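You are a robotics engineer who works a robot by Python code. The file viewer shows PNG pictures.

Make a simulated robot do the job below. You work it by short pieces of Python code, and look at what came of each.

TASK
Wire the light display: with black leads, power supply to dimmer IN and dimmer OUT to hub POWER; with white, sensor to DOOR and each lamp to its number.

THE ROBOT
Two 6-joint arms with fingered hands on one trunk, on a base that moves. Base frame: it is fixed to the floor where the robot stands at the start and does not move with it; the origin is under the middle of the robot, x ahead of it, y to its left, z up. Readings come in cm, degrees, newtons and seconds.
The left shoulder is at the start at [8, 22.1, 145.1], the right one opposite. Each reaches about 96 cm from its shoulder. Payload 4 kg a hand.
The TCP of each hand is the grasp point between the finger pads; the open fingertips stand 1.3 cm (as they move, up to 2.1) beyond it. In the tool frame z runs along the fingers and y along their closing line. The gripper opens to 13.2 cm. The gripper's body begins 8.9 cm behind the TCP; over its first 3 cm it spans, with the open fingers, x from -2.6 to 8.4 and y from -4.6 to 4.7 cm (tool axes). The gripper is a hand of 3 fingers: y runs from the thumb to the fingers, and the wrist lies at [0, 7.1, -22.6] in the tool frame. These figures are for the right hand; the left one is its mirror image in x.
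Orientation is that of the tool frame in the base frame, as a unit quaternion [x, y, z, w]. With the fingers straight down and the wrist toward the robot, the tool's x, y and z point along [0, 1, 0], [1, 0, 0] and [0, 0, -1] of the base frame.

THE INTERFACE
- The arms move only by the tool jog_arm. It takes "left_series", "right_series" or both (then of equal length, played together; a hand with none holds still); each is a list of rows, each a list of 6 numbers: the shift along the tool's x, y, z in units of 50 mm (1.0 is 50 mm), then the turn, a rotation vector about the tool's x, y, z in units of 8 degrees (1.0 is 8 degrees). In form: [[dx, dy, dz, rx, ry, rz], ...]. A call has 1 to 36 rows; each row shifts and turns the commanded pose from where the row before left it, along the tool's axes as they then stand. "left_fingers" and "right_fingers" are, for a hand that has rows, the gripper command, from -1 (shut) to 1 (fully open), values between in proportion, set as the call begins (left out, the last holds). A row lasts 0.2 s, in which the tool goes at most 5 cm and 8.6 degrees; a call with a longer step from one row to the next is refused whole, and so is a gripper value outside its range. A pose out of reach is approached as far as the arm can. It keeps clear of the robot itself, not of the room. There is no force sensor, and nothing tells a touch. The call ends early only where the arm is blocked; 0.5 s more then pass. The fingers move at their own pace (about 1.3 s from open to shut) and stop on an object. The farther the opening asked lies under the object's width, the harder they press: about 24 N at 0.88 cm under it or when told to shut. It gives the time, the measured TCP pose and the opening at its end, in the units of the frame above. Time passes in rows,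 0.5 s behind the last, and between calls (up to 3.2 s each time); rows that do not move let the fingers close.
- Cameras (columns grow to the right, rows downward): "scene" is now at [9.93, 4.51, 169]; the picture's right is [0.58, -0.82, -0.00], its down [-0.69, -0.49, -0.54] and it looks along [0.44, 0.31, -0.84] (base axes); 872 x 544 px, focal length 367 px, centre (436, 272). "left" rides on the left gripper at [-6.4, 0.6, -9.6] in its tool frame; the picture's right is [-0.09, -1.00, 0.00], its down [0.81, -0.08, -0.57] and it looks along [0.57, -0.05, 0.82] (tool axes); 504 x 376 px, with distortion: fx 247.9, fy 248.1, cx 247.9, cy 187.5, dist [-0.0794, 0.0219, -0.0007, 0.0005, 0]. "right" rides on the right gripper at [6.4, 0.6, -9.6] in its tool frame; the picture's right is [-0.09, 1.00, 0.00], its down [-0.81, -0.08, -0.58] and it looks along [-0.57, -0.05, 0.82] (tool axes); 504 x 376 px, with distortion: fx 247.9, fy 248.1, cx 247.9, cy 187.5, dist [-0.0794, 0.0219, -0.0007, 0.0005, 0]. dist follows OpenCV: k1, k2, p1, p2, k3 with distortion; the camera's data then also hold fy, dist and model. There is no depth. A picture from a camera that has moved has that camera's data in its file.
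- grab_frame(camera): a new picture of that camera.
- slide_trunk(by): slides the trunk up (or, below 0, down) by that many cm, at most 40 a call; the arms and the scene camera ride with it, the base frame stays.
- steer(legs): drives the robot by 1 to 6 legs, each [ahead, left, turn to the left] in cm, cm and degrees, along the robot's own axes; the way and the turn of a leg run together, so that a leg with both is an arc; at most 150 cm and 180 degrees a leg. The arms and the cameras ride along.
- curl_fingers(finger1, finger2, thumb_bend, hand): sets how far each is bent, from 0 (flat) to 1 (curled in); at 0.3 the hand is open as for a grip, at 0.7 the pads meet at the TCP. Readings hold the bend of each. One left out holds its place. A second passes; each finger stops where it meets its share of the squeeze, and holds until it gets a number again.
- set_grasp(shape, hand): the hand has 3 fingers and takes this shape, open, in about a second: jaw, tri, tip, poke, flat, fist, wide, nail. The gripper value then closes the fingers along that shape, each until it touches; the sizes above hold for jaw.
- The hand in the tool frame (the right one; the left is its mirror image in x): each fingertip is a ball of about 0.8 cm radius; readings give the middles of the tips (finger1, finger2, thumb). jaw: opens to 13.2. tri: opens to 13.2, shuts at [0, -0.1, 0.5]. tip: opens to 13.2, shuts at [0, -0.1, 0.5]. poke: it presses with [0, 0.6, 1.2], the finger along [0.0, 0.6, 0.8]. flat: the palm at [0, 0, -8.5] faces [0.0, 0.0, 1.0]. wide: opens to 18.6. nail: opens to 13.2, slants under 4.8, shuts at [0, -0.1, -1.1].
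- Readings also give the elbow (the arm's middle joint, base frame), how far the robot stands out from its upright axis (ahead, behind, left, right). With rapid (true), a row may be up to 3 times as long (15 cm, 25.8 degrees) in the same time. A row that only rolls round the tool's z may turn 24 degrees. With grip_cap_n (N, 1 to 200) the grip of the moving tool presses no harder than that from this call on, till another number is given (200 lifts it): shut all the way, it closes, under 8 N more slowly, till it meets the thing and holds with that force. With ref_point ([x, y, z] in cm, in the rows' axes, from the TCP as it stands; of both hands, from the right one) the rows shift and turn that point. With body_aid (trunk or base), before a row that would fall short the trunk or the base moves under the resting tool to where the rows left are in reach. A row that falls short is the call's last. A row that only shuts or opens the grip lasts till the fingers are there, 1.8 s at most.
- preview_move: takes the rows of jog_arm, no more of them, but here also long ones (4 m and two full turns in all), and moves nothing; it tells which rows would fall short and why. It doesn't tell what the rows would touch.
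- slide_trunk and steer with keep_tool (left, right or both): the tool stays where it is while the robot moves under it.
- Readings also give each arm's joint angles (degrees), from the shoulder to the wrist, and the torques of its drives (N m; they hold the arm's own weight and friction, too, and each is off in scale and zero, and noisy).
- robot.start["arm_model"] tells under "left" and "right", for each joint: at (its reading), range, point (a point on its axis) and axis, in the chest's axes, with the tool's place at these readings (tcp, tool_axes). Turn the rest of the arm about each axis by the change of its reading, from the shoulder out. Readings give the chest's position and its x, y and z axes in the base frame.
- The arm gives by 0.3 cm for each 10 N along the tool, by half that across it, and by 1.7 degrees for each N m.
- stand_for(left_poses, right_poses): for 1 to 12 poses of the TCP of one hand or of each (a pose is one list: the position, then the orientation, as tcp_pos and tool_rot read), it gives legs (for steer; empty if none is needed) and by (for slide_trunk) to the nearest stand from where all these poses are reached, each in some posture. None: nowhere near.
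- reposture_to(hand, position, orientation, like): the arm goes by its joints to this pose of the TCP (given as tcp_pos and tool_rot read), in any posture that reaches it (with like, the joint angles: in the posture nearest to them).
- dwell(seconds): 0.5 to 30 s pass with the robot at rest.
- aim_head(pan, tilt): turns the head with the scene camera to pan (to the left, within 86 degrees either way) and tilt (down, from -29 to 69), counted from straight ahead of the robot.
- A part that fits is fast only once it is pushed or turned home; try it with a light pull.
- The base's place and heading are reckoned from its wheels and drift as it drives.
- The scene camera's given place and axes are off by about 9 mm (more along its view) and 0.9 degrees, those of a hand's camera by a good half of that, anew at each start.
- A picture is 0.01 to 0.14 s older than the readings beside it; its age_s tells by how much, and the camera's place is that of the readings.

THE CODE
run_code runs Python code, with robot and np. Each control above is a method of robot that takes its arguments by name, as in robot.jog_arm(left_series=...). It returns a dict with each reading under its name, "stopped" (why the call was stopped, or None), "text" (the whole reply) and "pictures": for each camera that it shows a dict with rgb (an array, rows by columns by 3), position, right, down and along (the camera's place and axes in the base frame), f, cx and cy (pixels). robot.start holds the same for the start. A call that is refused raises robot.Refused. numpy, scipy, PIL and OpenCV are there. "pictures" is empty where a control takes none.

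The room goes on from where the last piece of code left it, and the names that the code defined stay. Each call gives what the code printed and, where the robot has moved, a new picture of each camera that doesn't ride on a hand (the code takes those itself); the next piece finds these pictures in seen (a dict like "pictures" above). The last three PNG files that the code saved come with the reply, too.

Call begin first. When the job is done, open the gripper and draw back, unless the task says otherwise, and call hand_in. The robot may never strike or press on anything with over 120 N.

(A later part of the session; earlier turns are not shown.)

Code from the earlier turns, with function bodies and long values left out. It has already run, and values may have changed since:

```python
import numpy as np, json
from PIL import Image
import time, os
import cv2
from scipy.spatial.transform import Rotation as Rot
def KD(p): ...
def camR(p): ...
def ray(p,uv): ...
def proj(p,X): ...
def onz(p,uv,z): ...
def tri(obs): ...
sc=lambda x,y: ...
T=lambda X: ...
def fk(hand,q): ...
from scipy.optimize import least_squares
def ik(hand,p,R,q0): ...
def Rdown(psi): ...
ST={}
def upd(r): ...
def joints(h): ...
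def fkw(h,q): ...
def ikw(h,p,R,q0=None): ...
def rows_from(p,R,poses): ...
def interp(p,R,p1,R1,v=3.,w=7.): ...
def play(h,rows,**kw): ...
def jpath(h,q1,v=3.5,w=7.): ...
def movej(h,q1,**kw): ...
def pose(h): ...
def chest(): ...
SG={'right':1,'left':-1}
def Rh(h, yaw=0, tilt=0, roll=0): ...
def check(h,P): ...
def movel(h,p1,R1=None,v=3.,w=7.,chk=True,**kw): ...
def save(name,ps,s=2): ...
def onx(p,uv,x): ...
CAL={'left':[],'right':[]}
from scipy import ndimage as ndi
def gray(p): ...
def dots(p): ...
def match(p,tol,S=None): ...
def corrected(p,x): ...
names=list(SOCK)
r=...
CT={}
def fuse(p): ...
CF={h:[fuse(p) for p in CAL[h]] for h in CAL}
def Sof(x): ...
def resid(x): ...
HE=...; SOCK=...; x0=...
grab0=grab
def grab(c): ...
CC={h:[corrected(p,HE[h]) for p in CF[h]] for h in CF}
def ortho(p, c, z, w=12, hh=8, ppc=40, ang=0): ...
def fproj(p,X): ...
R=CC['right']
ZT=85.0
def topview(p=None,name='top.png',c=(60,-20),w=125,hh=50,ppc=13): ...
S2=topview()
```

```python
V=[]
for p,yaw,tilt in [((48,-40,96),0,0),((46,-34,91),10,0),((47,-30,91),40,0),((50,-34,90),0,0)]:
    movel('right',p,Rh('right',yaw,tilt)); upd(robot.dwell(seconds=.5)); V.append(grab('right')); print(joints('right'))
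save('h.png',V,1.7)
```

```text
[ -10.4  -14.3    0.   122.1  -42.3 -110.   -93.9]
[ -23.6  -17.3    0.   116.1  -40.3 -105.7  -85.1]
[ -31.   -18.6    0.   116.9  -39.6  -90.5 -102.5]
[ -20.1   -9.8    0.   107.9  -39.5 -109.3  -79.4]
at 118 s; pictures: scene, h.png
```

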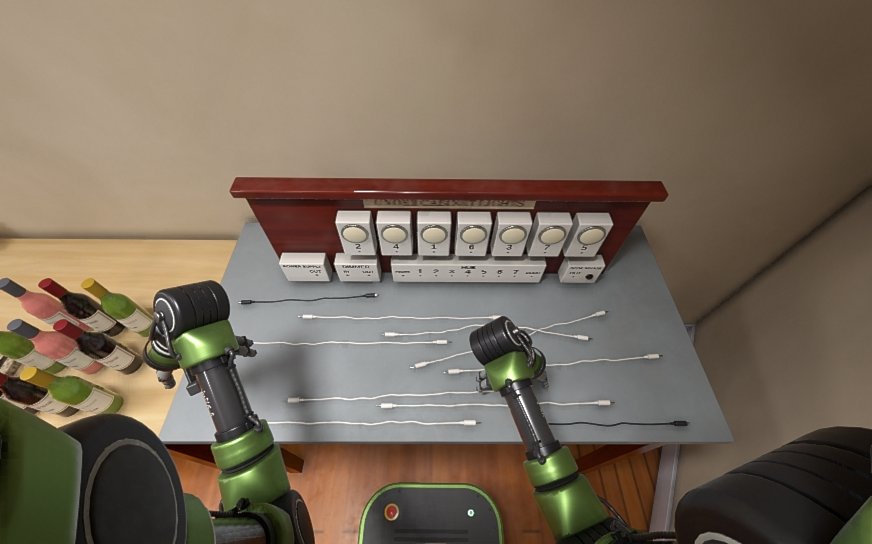

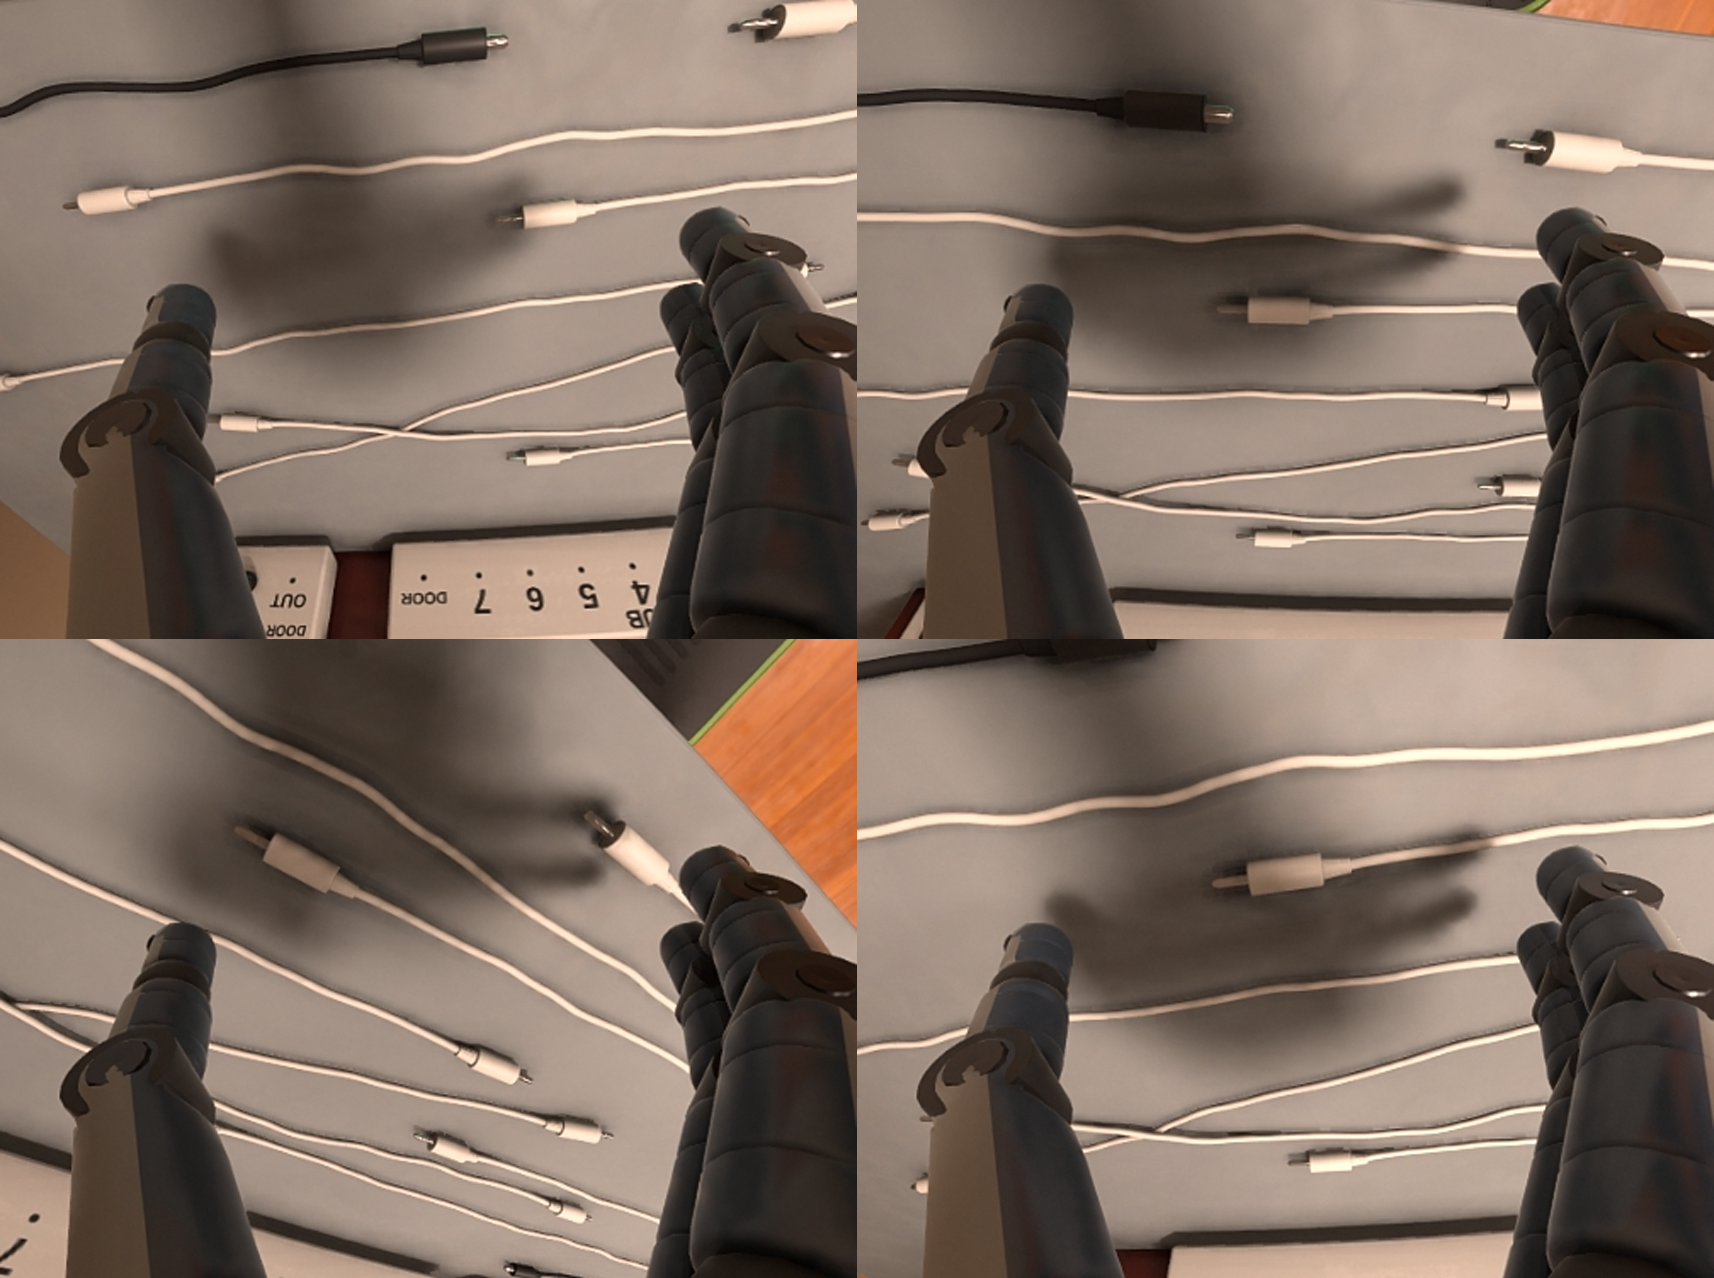

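```python
def px(i,x,y,s=1.7,W=857,H=639): return ((x-W*(i%2)+.5)/s-.5,(y-H*(i//2)+.5)/s-.5)
print('tip',tri([(V[0],px(0,498,218)),(V[1],px(1,1216,310)),(V[2],px(2,234,828)),(V[3],px(3,1212,883))]))
print('rear',tri([(V[0],px(0,595,208)),(V[1],px(1,1333,311)),(V[2],px(2,358,892)),(V[3],px(3,1352,866))]))
print('btip',tri([(V[0],px(0,509,42)),(V[1],px(1,1235,114))]))
print('brear',tri([(V[0],px(0,398,52)),(V[1],px(1,1097,106))]))
def grid(im,ppc):
    im=im.copy();H,W=im.shape[:2]
    for u in np.arange(W/2%ppc,W,ppc):
        for v in np.arange(H/2%ppc,H,ppc): cv2.drawMarker(im,(int(u),int(v)),(0,255,0),cv2.MARKER_CROSS,5,1)
    return im
ims=[grid(ortho(V[i],(49.8,-33.5),85.55,8,4,100),100) for i in (1,3)]+[grid(ortho(V[i],(42.3,-38.5),85.55,8,4,100),100) for i in (0,1)]
save('o.png',ims,1)
```

```text
tip (array([ 49.752, -36.79 ,  86.311]), [0.012114058219789116, 0.08954526778263124, 0.09904341020458213, 0.0480885763867929])
rear (array([ 49.808, -31.856,  85.626]), [0.05549907888858887, 0.06977776346589612, 0.13251985732988736, 0.054284907463070776])
btip (array([ 42.399, -36.349,  85.614]), [0.057551956546366696, 0.05755195654636963])
brear (array([ 42.41 , -40.863,  85.869]), [0.035583506142887064, 0.03558350614288759])
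at 118 s; pictures: o.png
```

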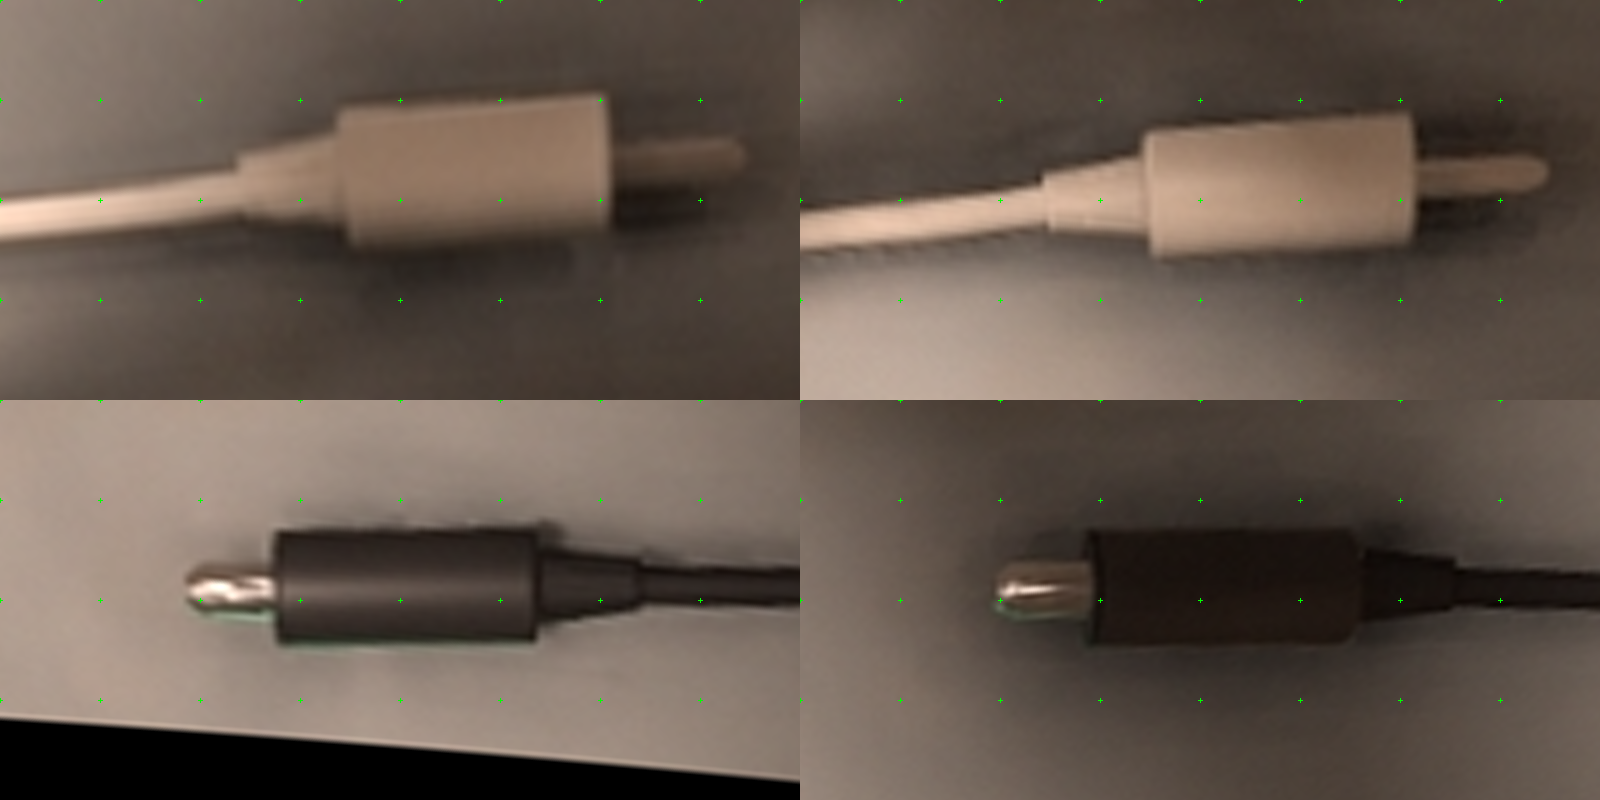

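```python
movel('right',(64,-36,96),Rh('right',0,0),right_fingers=-0.8)
print(joints('right'))
for p,yaw,tilt in [((64,-8,102),-90,55),((60,-8,102),-80,50),((62,-8,100),-70,45)]:
    q,e=ikw('left',p,Rh('left',yaw,tilt));print(q,e)
    print(check('left',interp(*pose('left'),np.array(p),Rh('left',yaw,tilt))))
```

```text
[ -11.6   10.8    0.    95.   -41.7 -109.6  -91.5]
[   6.164   -1.05     0.     103.202   50.877  -62.361 -172.   ] 0.25668019766715977
(np.float64(0.2566801976671662), array([   6.164,   -1.05 ,    0.   ,  103.202,   50.877,  -62.361, -172.   ]))
[   2.82   -11.555    0.     115.885   37.525  -55.59  -161.015] 6.060622353902683e-13
(np.float64(6.589780691402614e-11), array([   2.82 ,  -11.555,    0.   ,  115.885,   37.525,  -55.59 , -161.015]))
[  -3.287  -11.865    0.     115.241   18.876  -49.035 -144.706] 6.635133690684759e-14
(np.float64(3.695419865660311e-11), array([  -3.287,  -11.865,    0.   ,  115.241,   18.876,  -49.035, -144.706]))
at 120 s; pictures: scene
```

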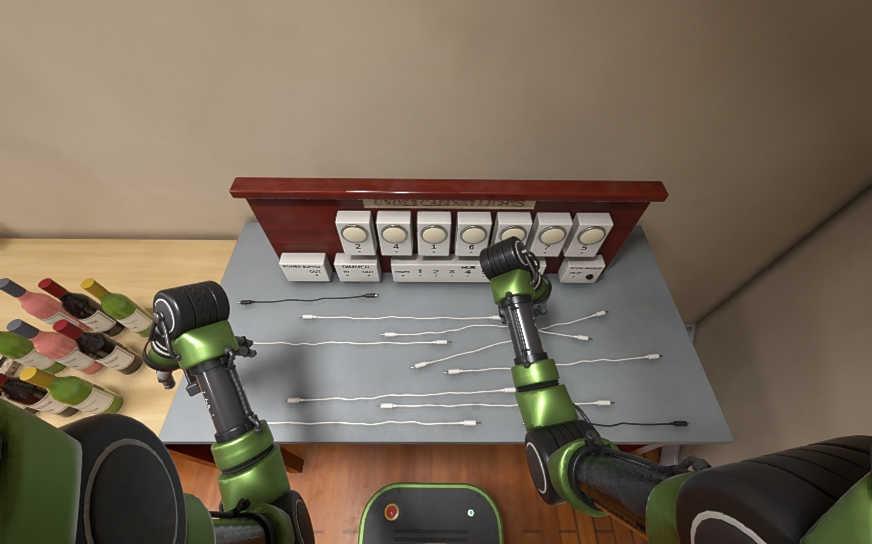

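```python
movel('left',(62,-12,103),Rh('left',-80,52))
upd(robot.dwell(seconds=.5))
Lp=grab('left');print(Lp['position'],Lp['along'],joints('left'))
def side(p,c,y,w=12,hh=8,ppc=40,sg=1):
    U,V=np.meshgrid((np.arange(int(w*ppc))+.5)/ppc-w/2,(np.arange(int(hh*ppc))+.5)/ppc-hh/2)
    X=np.stack([c[0]+sg*U,np.full_like(U,y),c[1]-V],-1).reshape(-1,3)
    uv=fproj(p,X).astype(np.float32).reshape(*U.shape,2)
    return cv2.remap(p['rgb'],uv[...,0],uv[...,1],cv2.INTER_CUBIC)
save('h.png',[Lp['rgb'][::-1,::-1]],2.5)
save('o.png',[grid(side(Lp,(64,108),y,20,32,30),30) for y in(-33,-29)],1)
```

```text
[ 59.081  -0.779 103.886] [ 0.23  -0.972 -0.054] [  -3.5   -9.1    0.   113.6   33.9  -51.6 -154.5]
at 125 s; pictures: scene, h.png, o.png
```

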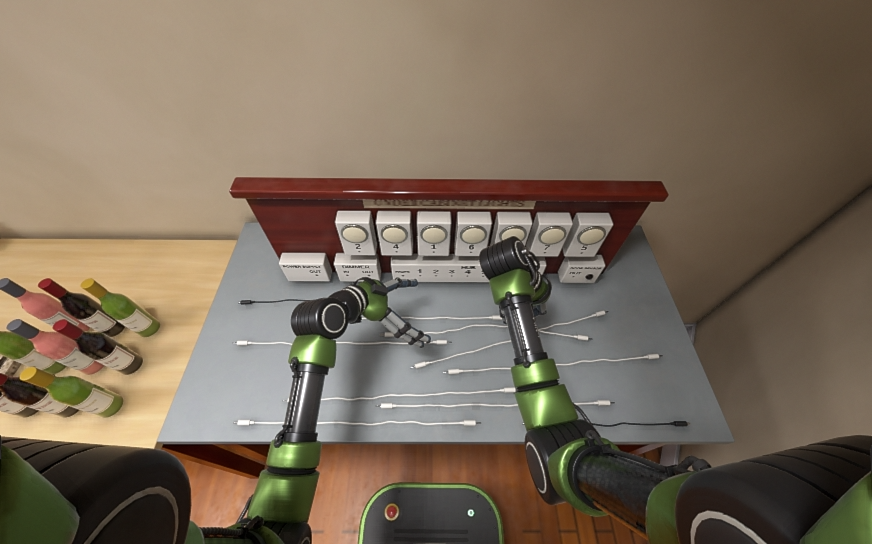

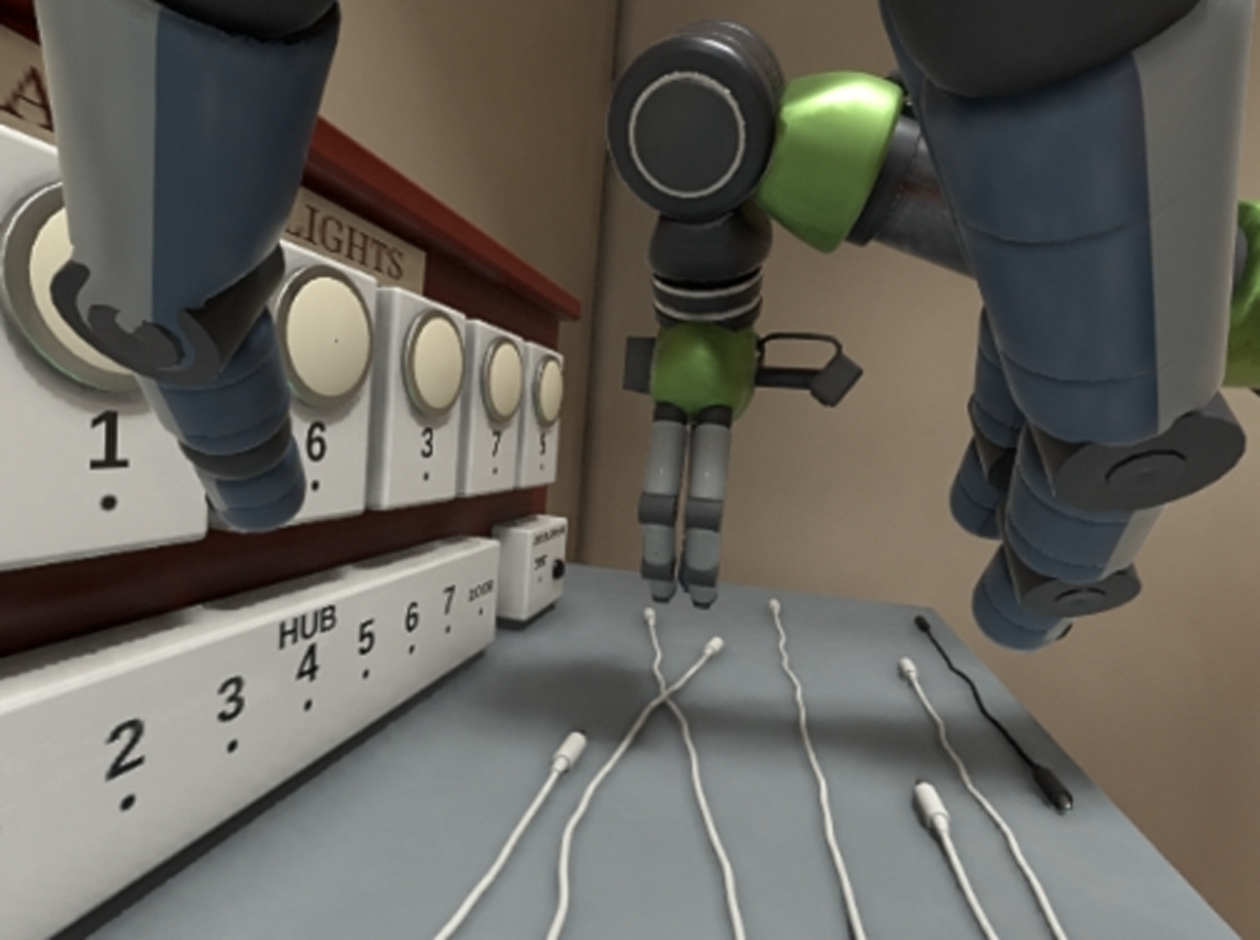

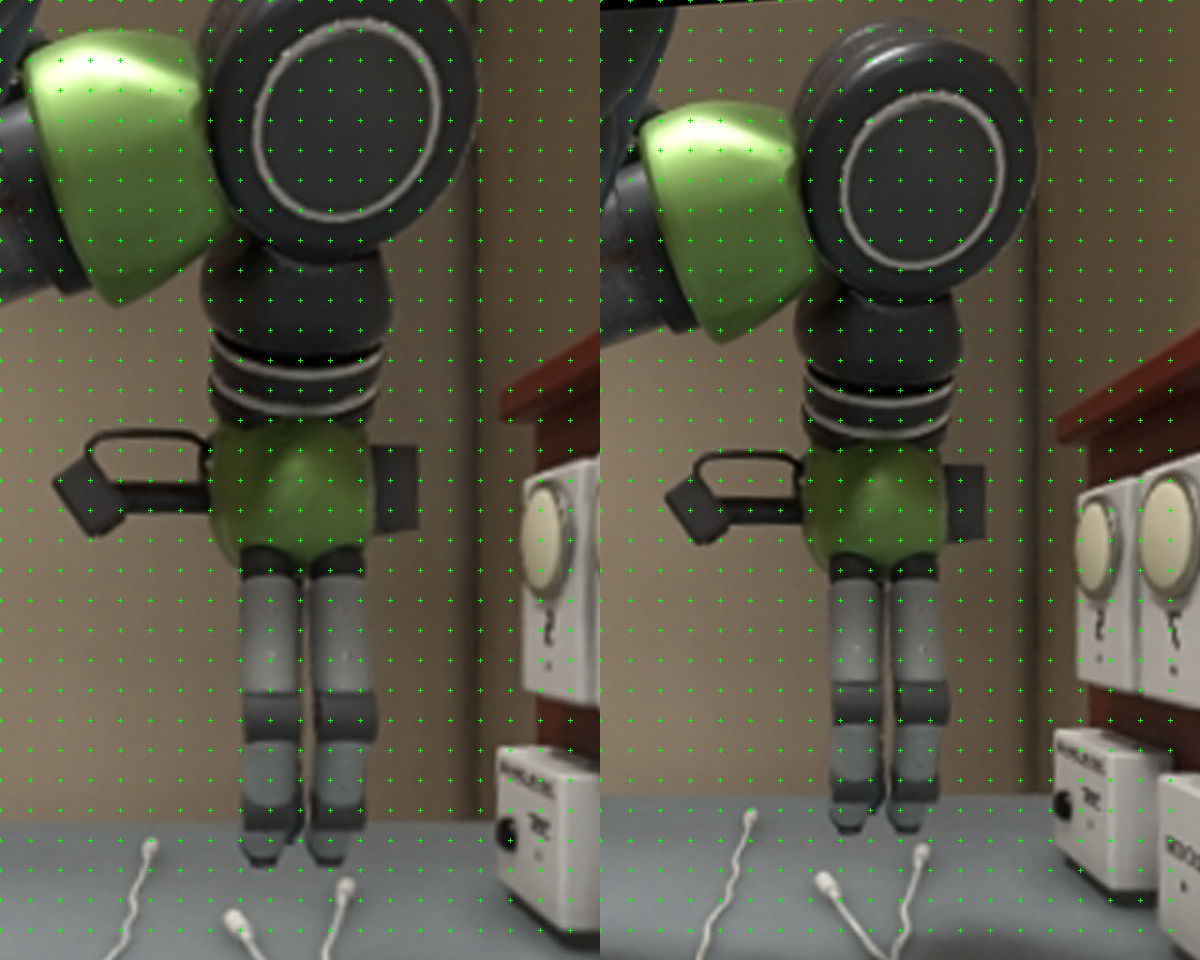

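```python
PL={'w':dict(R=0.58,L=2.6,pr=0.175,pl=1.4),'b':dict(R=0.55,L=2.6,pr=0.275,pl=0.95)}
def unit(v): v=np.array(v,float); return v/np.linalg.norm(v)
def contour(cpos,P,d,kind):
    # 3D outline points, outward normals, part id (0 body side,1 front cap,2 rear cap,3 pin side,4 pin tip,5 sleeve)
    m=PL[kind];v=cpos-(P-d*1.0);al=v@d;e=unit(v-al*d);n=np.cross(d,e);dist=np.linalg.norm(v-al*d);cot=al/dist
    X=[];N=[];I=[]
    for s in(1,-1):
        for t in np.linspace(0.15,m['L']-0.15,10): X.append(P-d*t+s*n*m['R']+e*m['R']**2/dist);N.append(s*n);I.append(0)
        t0=max(0,-cot)*m['R']*0.95+0.12
        for t in np.arange(t0,m['pl']-m['pr']+.01,0.15): X.append(P+d*t+s*n*m['pr']);N.append(s*n);I.append(3)
        t0=max(0,cot)*m['R']*0.8+0.15
        for t in np.arange(t0,0.95,0.2): X.append(P-d*(m['L']+t)+s*n*(0.38-0.11*t));N.append(s*n);I.append(5)
    sf=-1 if cot>0 else 1
    for a_ in np.radians([-70,-50,-30,-10,10,30,50,70]):
        r_=m['R']*(np.cos(a_)*e*sf+np.sin(a_)*n); k=abs(cot)
        nn=unit(d*np.cos(a_)+n*np.sin(a_)*k*0.9+1e-6*d)
        if cot<0 or abs(a_)>0.6: X.append(P+r_);N.append(nn);I.append(1)
        r_=m['R']*(-np.cos(a_)*e*sf+np.sin(a_)*n); nn=unit(-d*np.cos(a_)+n*np.sin(a_)*k*0.9)
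        if cot>0 or abs(a_)>0.8: X.append(P-d*m['L']+r_);N.append(nn);I.append(2)
    c=P+d*(m['pl']-m['pr']);vv=unit(cpos-c);f=unit(d-(d@vv)*vv)
    for a_ in np.radians([-60,-30,0,30,60]):
        nn=f*np.cos(a_)+n*np.sin(a_);X.append(c+nn*m['pr']);N.append(nn);I.append(4)
    return np.array(X),np.array(N),np.array(I)
def logim(p,sig):
    key='lg%.1f'%sig
    if key not in p: p[key]=cv2.GaussianBlur(np.log(gray(p)+25),(0,0),sig)
    return p[key]
def samp(im,uv): return ndi.map_coordinates(im,[uv[...,1],uv[...,0]],order=1,mode='nearest')
def escore(p,X,N,I,kind,sig,held=False):
    sh=X.shape[:-1];uv=fproj(p,X.reshape(-1,3));nn=fproj(p,(X+0.02*N).reshape(-1,3))-uv;nn/=np.linalg.norm(nn,axis=1,keepdims=True)+1e-9
    im=logim(p,sig);g=(samp(im,uv-nn*sig*1.2)-samp(im,uv+nn*sig*1.2)).reshape(sh)
    sg=1 if kind=='w' else -1
    g=np.where((I==3)|(I==4),np.abs(g),sg*g)
    return np.tanh(g/0.35).sum(-1)
def dirv(psi,el=0): return np.array([np.cos(np.radians(psi))*np.cos(np.radians(el)),np.sin(np.radians(psi))*np.cos(np.radians(el)),np.sin(np.radians(el))])
from scipy.optimize import minimize
def fit_table(ps,xy,psi,kind,rng=1.5,arng=15,z=None,free=False):
    z=ZT+PL[kind]['R'] if z is None else z; best=(-1e9,)
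    G=np.array([(i,j,0) for i in np.arange(-rng,rng+.01,.12) for j in np.arange(-rng,rng+.01,.12)])
    C=np.array([xy[0],xy[1],z])
    for a_ in np.arange(psi-arng,psi+arng+.1,3):
        d=dirv(a_);sc_=0
        for p in ps:
            X,N,I=contour(p['position'],C+d*1.3,d,kind); sc_=sc_+escore(p,X[None]+G[:,None],N[None]+0*G[:,None],I,kind,1.3)
        j=sc_.argmax()
        if sc_[j]>best[0]: best=(sc_[j],C+G[j],a_)
    X0=np.r_[best[1][:2],best[2]/20,z,0]
    def un(x):
        x=np.r_[x,X0[len(x):]];d=dirv(x[2]*20,x[4]*20);return np.array([x[0],x[1],x[3]]),d
    def f(x):
        c,d=un(x);return -sum(np.mean([escore(p,*contour(p['position'],c+d*1.3,d,kind),kind,0.8)]) for p in ps)
    n=5 if free else 3
    s=minimize(f,X0[:n],method='Nelder-Mead',options=dict(initial_simplex=np.vstack([X0[:n],X0[:n]+0.06*np.eye(n)]),xatol=2e-3,fatol=1e-3,maxfev=500))
    c,d=un(s.x);return c+d*1.3,d,-s.fun/len(ps)
def crop(p,c,half=50,s=5,marks=(),plug=None,flip=None):
    u,v=np.round(fproj(p,c)[0]).astype(int) if len(c)==3 else c
    M=np.array([[s,0,-s*(u-half)+(s-1)/2],[0,s,-s*(v-half)+(s-1)/2]],float)
    im=cv2.warpAffine(p['rgb'],M,(2*half*s,2*half*s),flags=cv2.INTER_CUBIC)
    im=(255*(im/255.)**0.75).astype(np.uint8)
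    tf=lambda uv:tuple(np.round(M@np.r_[uv,1]).astype(int).tolist())
    if plug is not None:
        X,N,I=contour(p['position'],*plug)
        for uv in fproj(p,X): cv2.circle(im,tf(uv),1,(0,255,0),-1)
    for X in marks: cv2.drawMarker(im,tf(fproj(p,X)[0] if len(X)==3 else X),(255,0,0),cv2.MARKER_CROSS,11,1)
    return im
t0=time.time()
P,d,sc_=fit_table(V,(49.7,-34),-88,'w',free=True);print(P,d,sc_,time.time()-t0)
ims=[crop(p,P-d,40,5,plug=(P,d,'w')) for p in V[1:]]
P,d,sc_=fit_table([V[1],V[2]],(42.3,-24.5),-88,'w',free=True);print(P,d,sc_)
P,d,sc_=fit_table(V[:2],(42.3,-38.5),90,'b',free=True);print(P,d,sc_)
ims+=[crop(p,P-d,40,5,plug=(P,d,'b')) for p in V[:1]]
Image.fromarray(np.hstack(ims)).save('o.png')
```

```text
[ 49.906 -35.509  85.88 ] [ 0.031 -0.998  0.057] 31.492233276367188 2.479746103286743
[ 42.274 -25.282  86.112] [ 0.036 -0.998  0.061] 23.00722885131836
[ 42.412 -37.322  85.535] [-0.007  0.999 -0.045] 32.79988098144531
at 125 s; pictures: o.png
```

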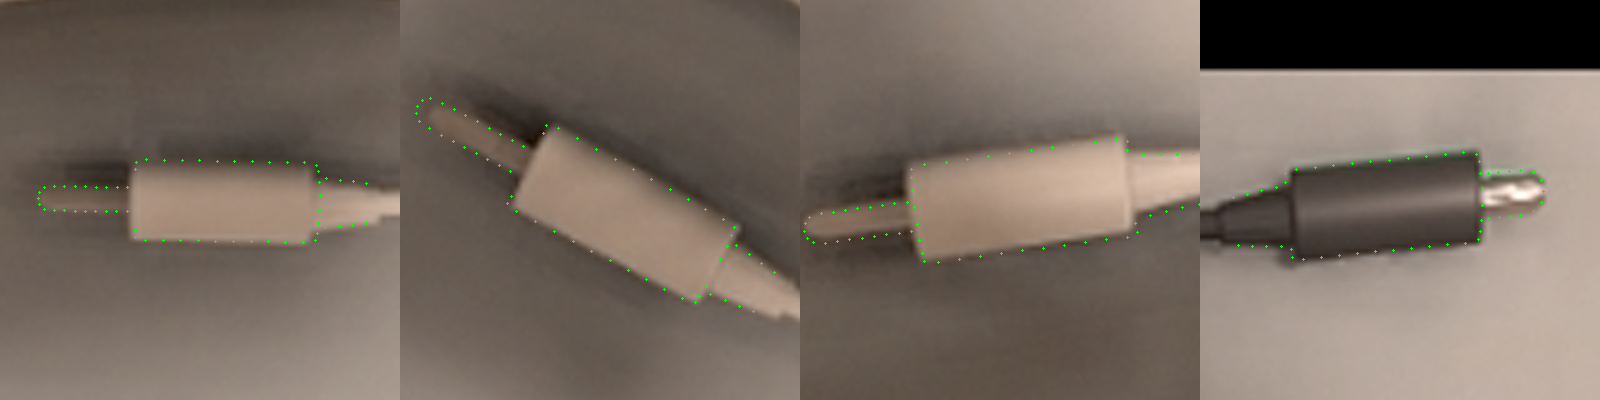

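```python
PL['w']['R']=0.56
ZT=85.15
def Rgrip(h,psi,th=14,rho=8,phi=0):
    # plug heading psi; hand leans back th; finger side raised by rho; hand's front turned toward the finger side by phi
    s=SG[h]; return Rot.from_euler('z',psi,degrees=True).as_matrix()@Rot.from_euler('x',s*rho,degrees=True).as_matrix()@Rh(h,s*phi,th,0)
def tipsw(h):
    p,R=pose(h); return np.array(ST[h+'_fingertips'])@R.T+p
def gval(w): return float(np.clip(w/6.6-1,-1,1))
movel('left',(58,8,103),Rh('left',-70,45))
R=Rgrip('right',93)
print(R)
movel('right',(54.3,-22,93),R,right_fingers=gval(3.0)); print(joints('right'))
upd(robot.dwell(seconds=.5))
p1=grab('right')
P,d,sc_=fit_table([p1],(54.3,-21),93,'w');print(P,d,sc_)
print(tipsw('right'),ST['right_width'])
save('h.png',[p1['rgb'],cv2.resize(crop(p1,P-d,47,4,plug=(P,d,'w')),(376,376))],1.8)
```

```text
[[ 0.017 -0.989 -0.148]
 [-0.971 -0.052  0.235]
 [-0.24   0.139 -0.961]]
[ -19.1   -9.2    0.   112.9    1.4  -69.1 -158.3]
[ 54.153 -19.417  85.71 ] [-0.119  0.993  0.   ] 29.73539924621582
[[ 51.722 -23.194  92.76 ]
 [ 51.658 -20.88   93.357]
 [ 56.378 -21.754  92.489]] 2.96
at 131 s; pictures: scene, h.png
```

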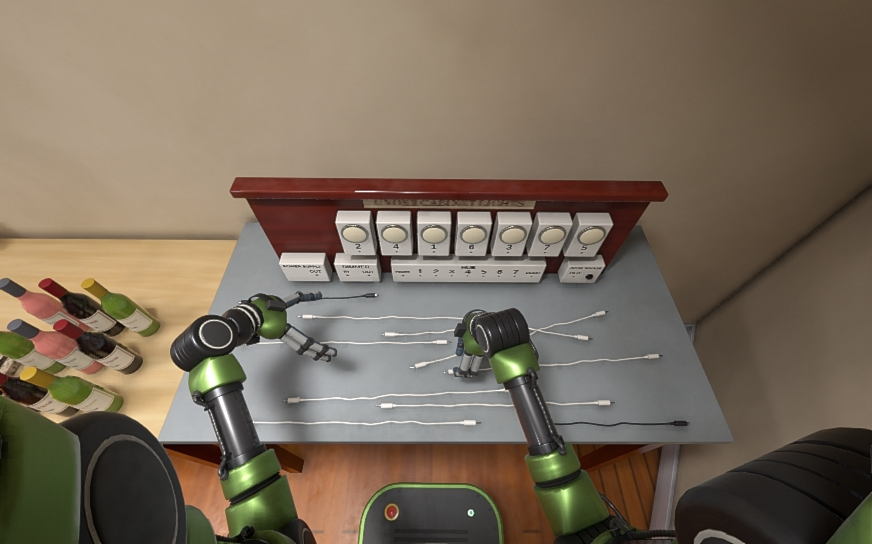

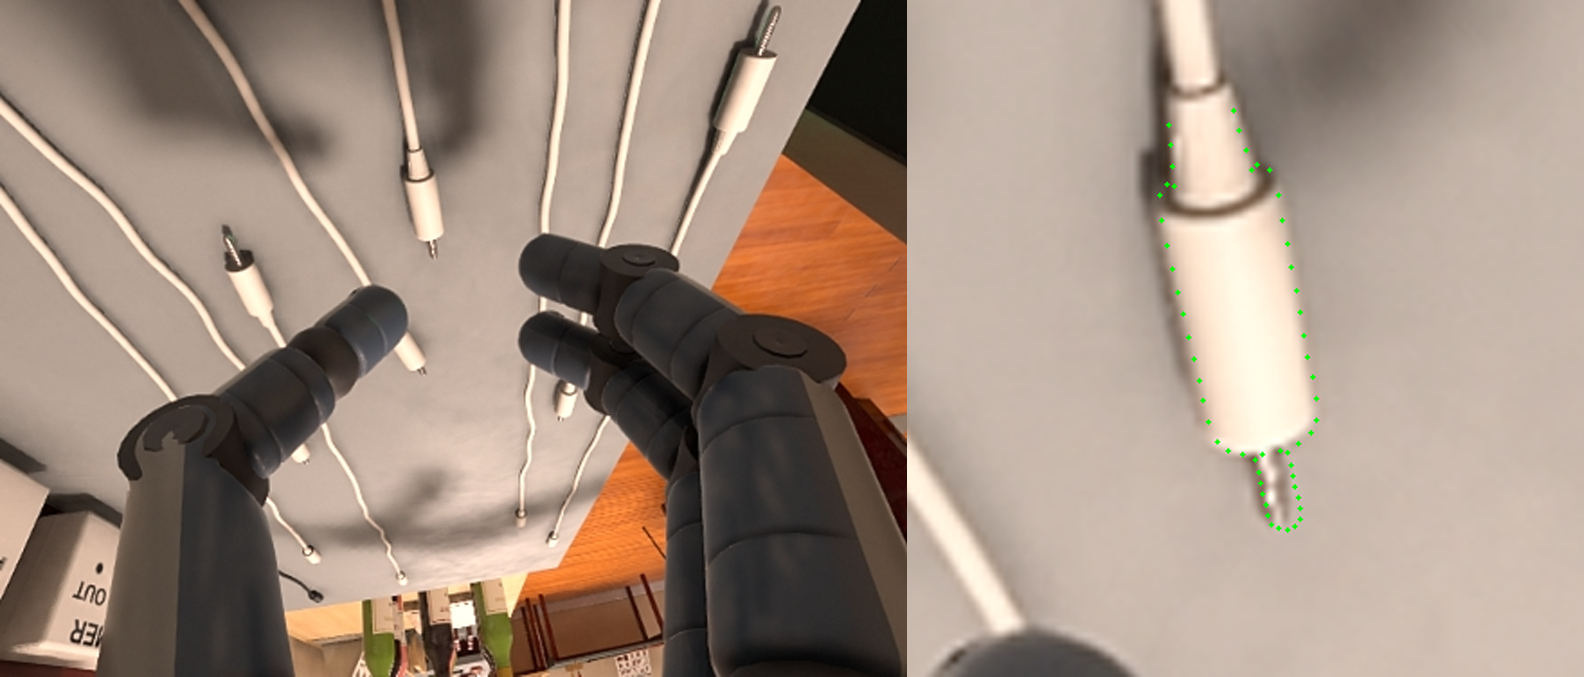

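```python
def refine(ps,P,d,kind,free=False):
    best=None
    psi=np.degrees(np.arctan2(d[1],d[0]));C=P-1.3*d;n=5 if free else 3
    for da in(-4,0,4):
        X0=np.r_[C[:2],(psi+da)/20,C[2],np.degrees(np.arcsin(d[2]))/20]
        def un(x):
            x=np.r_[x,X0[len(x):]];return np.array([x[0],x[1],x[3]]),dirv(x[2]*20,x[4]*20)
        def f(x):
            c,d=un(x);return -sum(escore(p,*contour(p['position'],c+d*1.3,d,kind),kind,0.7) for p in ps)
        s=minimize(f,X0[:n],method='Nelder-Mead',options=dict(initial_simplex=np.vstack([X0[:n],X0[:n]+0.06*np.eye(n)]),xatol=2e-3,fatol=1e-3,maxfev=400))
        if best is None or s.fun<best[0]: best=(s.fun,*un(s.x))
    return best[1]+1.3*best[2],best[2],-best[0]/len(ps)
def head(d): return float(np.degrees(np.arctan2(d[1],d[0])))
P,d,sc_=refine([p1],P,d,'w');print(P,head(d),sc_)
def tcp_for(h,P,d,R,back=2.1,hgt=1.05):
    c=P-d*back; c[2]=ZT+hgt
    return c-R@np.array([0,-0.06,0.46])
R=Rgrip('right',head(d)); pg=tcp_for('right',P,d,R)
movel('right',pg+[0,0,2.5],R,right_fingers=gval(2.1)); upd(robot.dwell(seconds=.5))
p2=grab('right')
P2,d2,sc_=refine([p1,p2],P,d,'w');print(P2,head(d2),sc_)
P3,d3,sc_=refine([p1,p2],P2,d2,'w',free=True);print(P3,d3,sc_)
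print(tipsw('right'),ST['right_width'])
save('h.png',[p2['rgb'],cv2.resize(crop(p2,P-d,47,4,plug=(P2,d2,'w')),(376,376))],1.8)
```

```text
[ 54.161 -19.45   85.71 ] 96.76297451443975 29.217498779296875
[ 54.151 -19.436  85.71 ] 95.9260493563277 29.16196060180664
[ 54.156 -19.482  85.714] [-0.107  0.992 -0.06 ] 30.49606704711914
[[ 52.772 -22.861  88.571]
 [ 52.461 -20.481  89.121]
 [ 56.167 -21.343  88.414]] 2.02
at 133 s; pictures: scene, h.png
```

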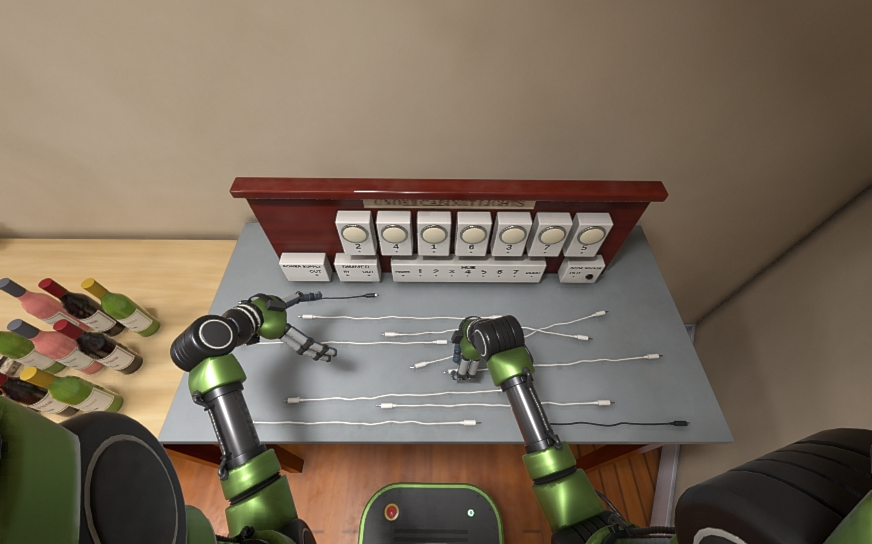

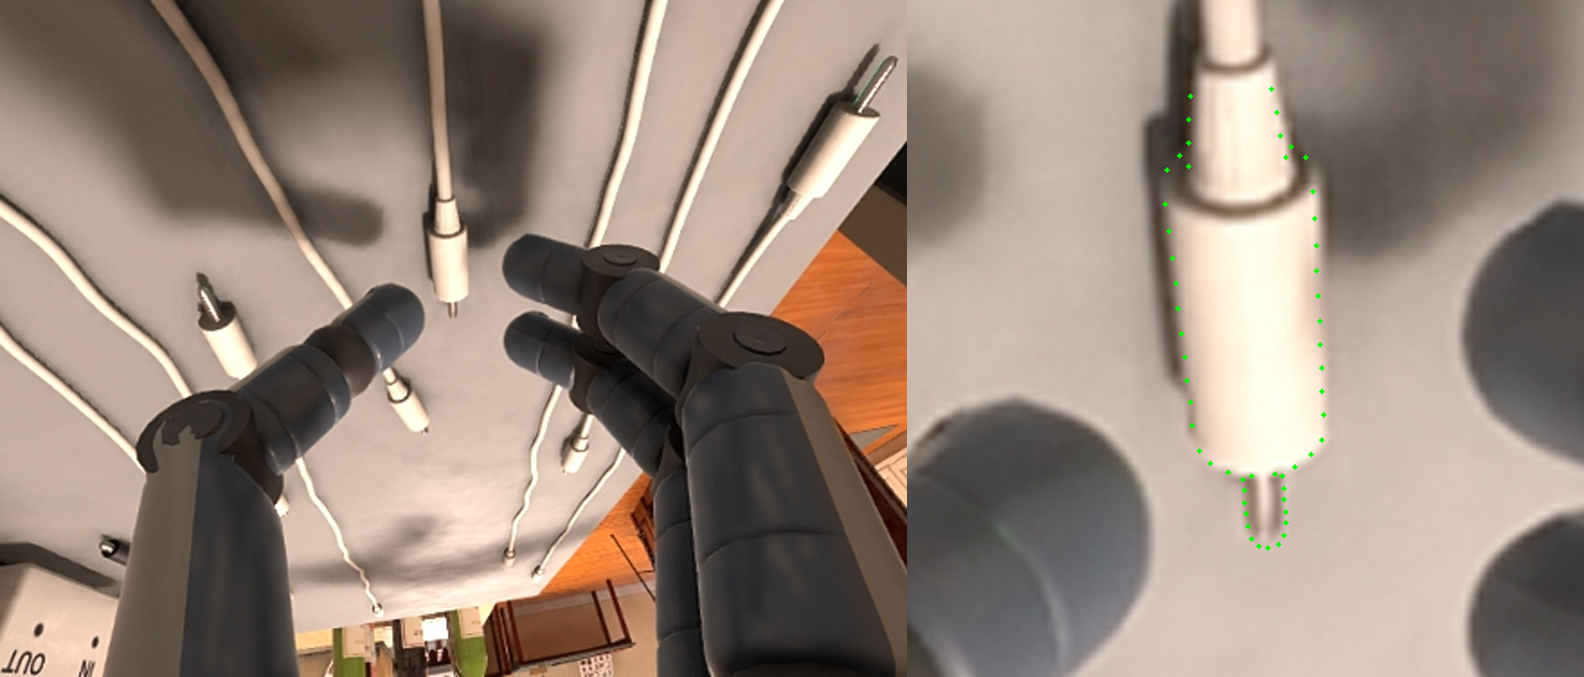

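```python
def shift(h,dv,rv=(0,0,0),v=1.0,about=None,**kw):
    p,R=pose(h);dR=Rot.from_rotvec(np.radians(rv)).as_matrix();c=p if about is None else np.array(about)
    p1=c+dR@(p-c)+np.array(dv,float)
    return play(h,rows_from(p,R,interp(p,R,p1,dR@R,v,5.)),**kw)
z0=pose('right')[0][2]
shift('right',(0,0,-2.0));cz=-2.0
for i in range(9):
    t=tipsw('right');print(round(z0+cz,2),pose('right')[0],t[:,2],ST['right_joint torques'],ST['right_bend'])
    if pose('right')[0][2]-(z0+cz)>0.25: break
    shift('right',(0,0,-0.1));cz-=0.1
p3=grab('right')
save('h.png',[p3['rgb'],cv2.resize(crop(p3,P-d,47,4,plug=(P2,d2,'w')),(376,376))],1.8)
```

```text
87.07 [ 54.373 -21.816  87.05 ] [86.529 87.139 86.394] [-1.41, 6.03, 0.15, 6.65, -0.01, 0.63, 0.02] [0.64, 0.64, 0.64]
86.97 [ 54.496 -21.662  86.98 ] [86.459 87.069 86.324] [-1.37, 6.47, 0.58, 6.68, 0.03, 0.63, -0.01] [0.64, 0.64, 0.64]
86.87 [ 54.504 -21.657  86.96 ] [86.439 87.049 86.304] [-1.31, 6.34, 0.22, 6.73, -0.03, 0.67, 0.01] [0.64, 0.64, 0.64]
86.77 [ 54.342 -21.69   86.89 ] [86.369 86.979 86.234] [-0.61, 5.21, 0.14, 6.86, -0.04, 0.44, -0.12] [0.64, 0.64, 0.64]
86.67 [ 54.354 -21.706  86.91 ] [86.385 86.993 86.258] [-1.72, 5.21, 0.42, 5.37, -0.03, 0.33, 0.03] [0.64, 0.64, 0.64]
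86.57 [ 54.51  -21.615  86.63 ] [86.102 86.706 86.057] [-1.48, 4.28, 0.2, 5.08, -0.06, 0.3, -0.03] [0.64, 0.64, 0.64]
86.47 [ 54.482 -21.61   86.59 ] [86.058 86.663 85.954] [-1.38, 4.38, 0.25, 3.82, -0.07, 0.27, -0.08] [0.64, 0.64, 0.64]
86.37 [ 54.484 -21.696  86.62 ] [86.087 86.693 86.166] [-1.5, 3.62, -0.01, 3.58, -0.29, 0.34, -0.11] [0.64, 0.64, 0.63]
at 138 s; pictures: scene, h.png
```

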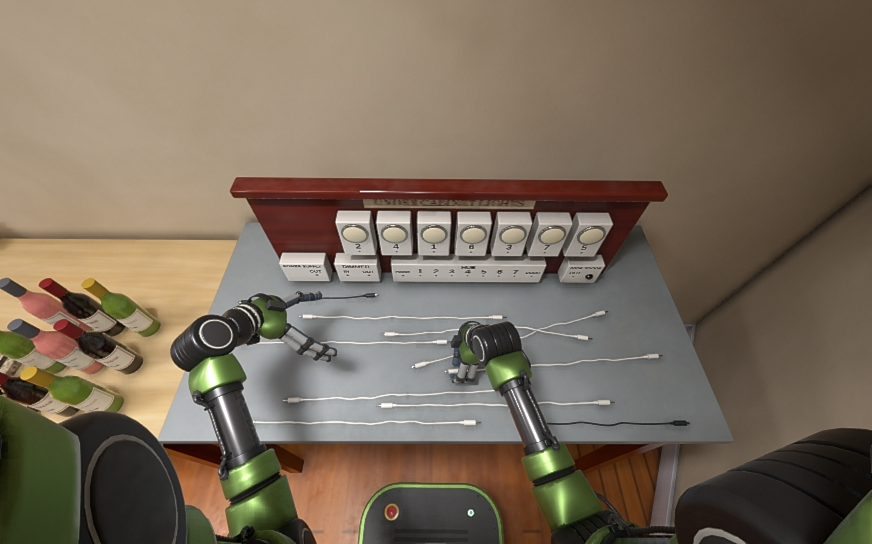

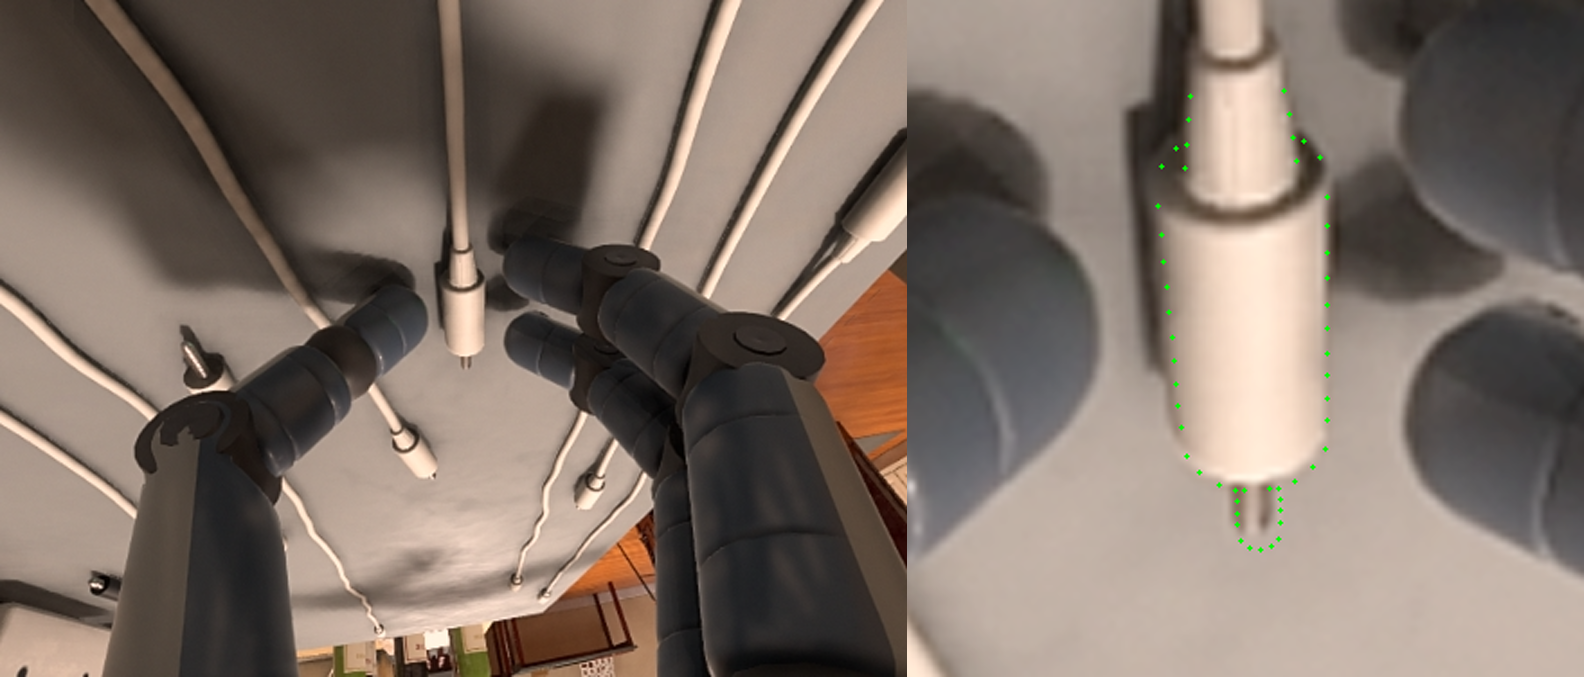

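```python
shift('right',(0,0,0.25))
play('right',[[0]*6]*6,right_fingers=-1)
print(ST['right_fingertips'],ST['right_width'],ST['right_bend'])
p4=grab('right')
shift('right',(0,0,4),v=0.8); upd(robot.dwell(seconds=.5))
print(ST['right_fingertips'],ST['right_width'],ST['right_bend'])
p5=grab('right')
cc=(256,170)
Image.fromarray(np.hstack([crop(p,cc,55,5) for p in (p3,p4,p5)])).save('h.png')
```

```text
[[1.11, 1.0, 0.49], [-1.16, 0.82, 0.53], [0.06, -1.1, 0.32]] 0.58 [0.69, 0.7, 0.68]
[[1.21, 0.08, 0.2], [-1.25, 0.15, 0.3], [-0.07, -0.18, -0.08]] 0.0 [0.73, 0.73, 0.75]
at 143 s; pictures: scene, h.png
```

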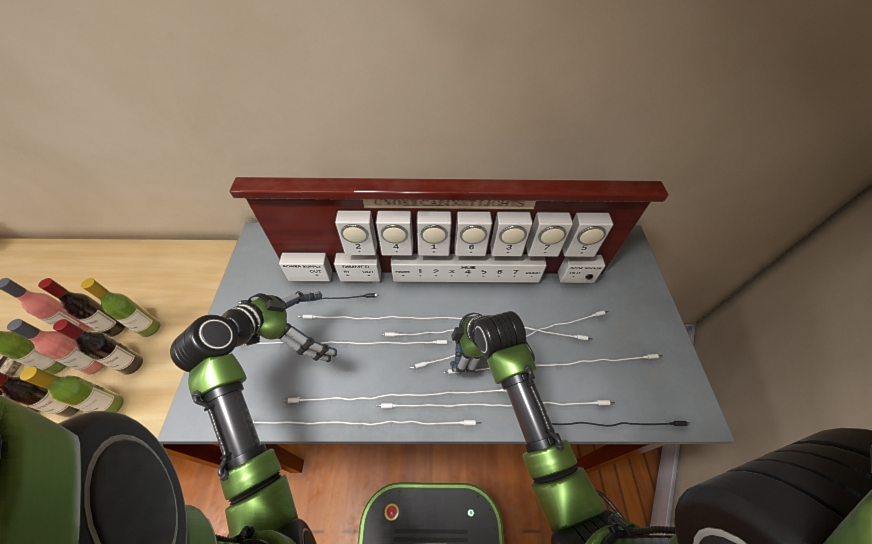

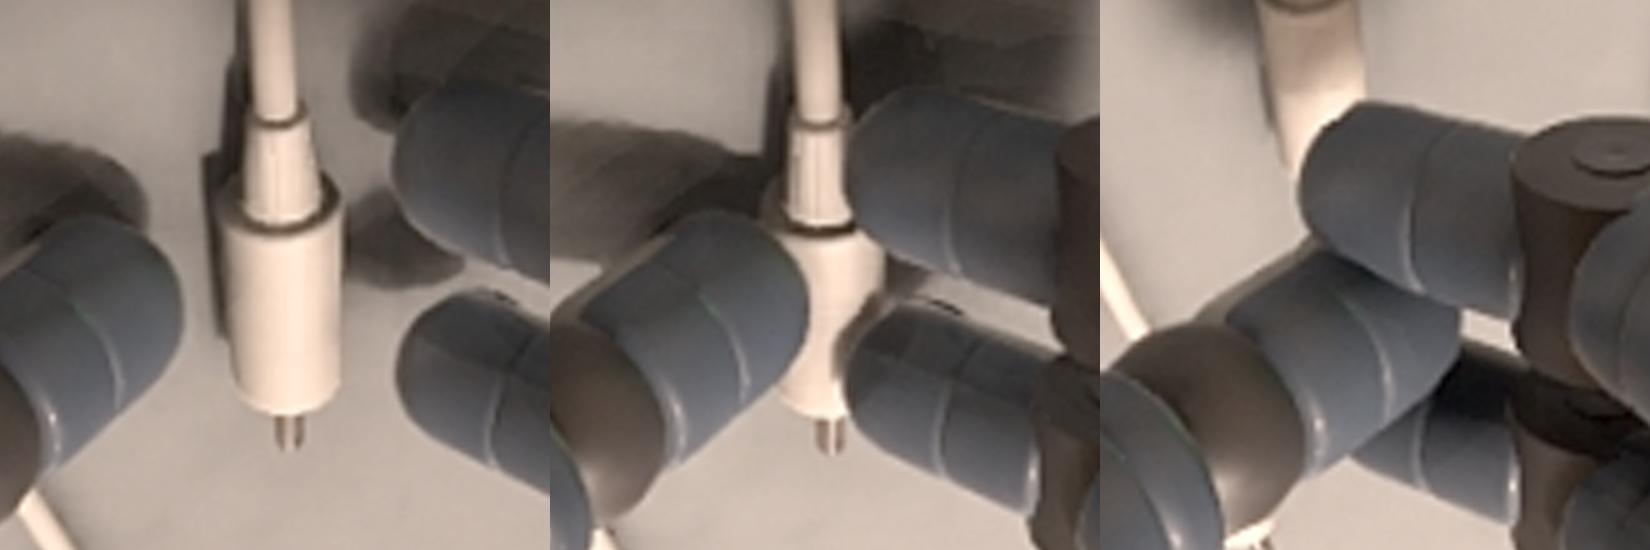

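```python
movel('right',(56,-22,98),Rh('right',90,0),right_fingers=gval(1.3))
Rl=Rh('left',-90,52)
cam_t=CT['left'][0]
tgt=np.array([56,-22+16,98.])-Rl@cam_t
print(tgt,ikw('left',tgt,Rl))
Rl=Rh('left',-82,52); tgt=np.array([56,-22+16,98.])-Rl@cam_t
print(tgt,ikw('left',tgt,Rl))
movel('left',tgt,Rl); upd(robot.dwell(seconds=.5))
q1=grab('left'); t1=tipsw('right')
upd(robot.set_grasp(shape='nail',hand='right')) if False else None
c=pose('right')[0]
im=crop(q1,c+[0,0,2],100,5,marks=list(t1))[::-1,::-1]
Image.fromarray(im).save('h.png')
```

```text
[ 56.645 -17.544  97.178] (array([ -11.424,  -11.704,    0.   ,  106.866,   40.817,  -45.393, -164.203]), np.float64(2.571766106379826e-14))
[ 58.245 -17.342  97.178] (array([ -13.521,  -12.591,    0.   ,  107.65 ,   31.005,  -39.387, -152.205]), np.float64(4.33941349952429e-14))
at 147 s; pictures: scene, h.png
```

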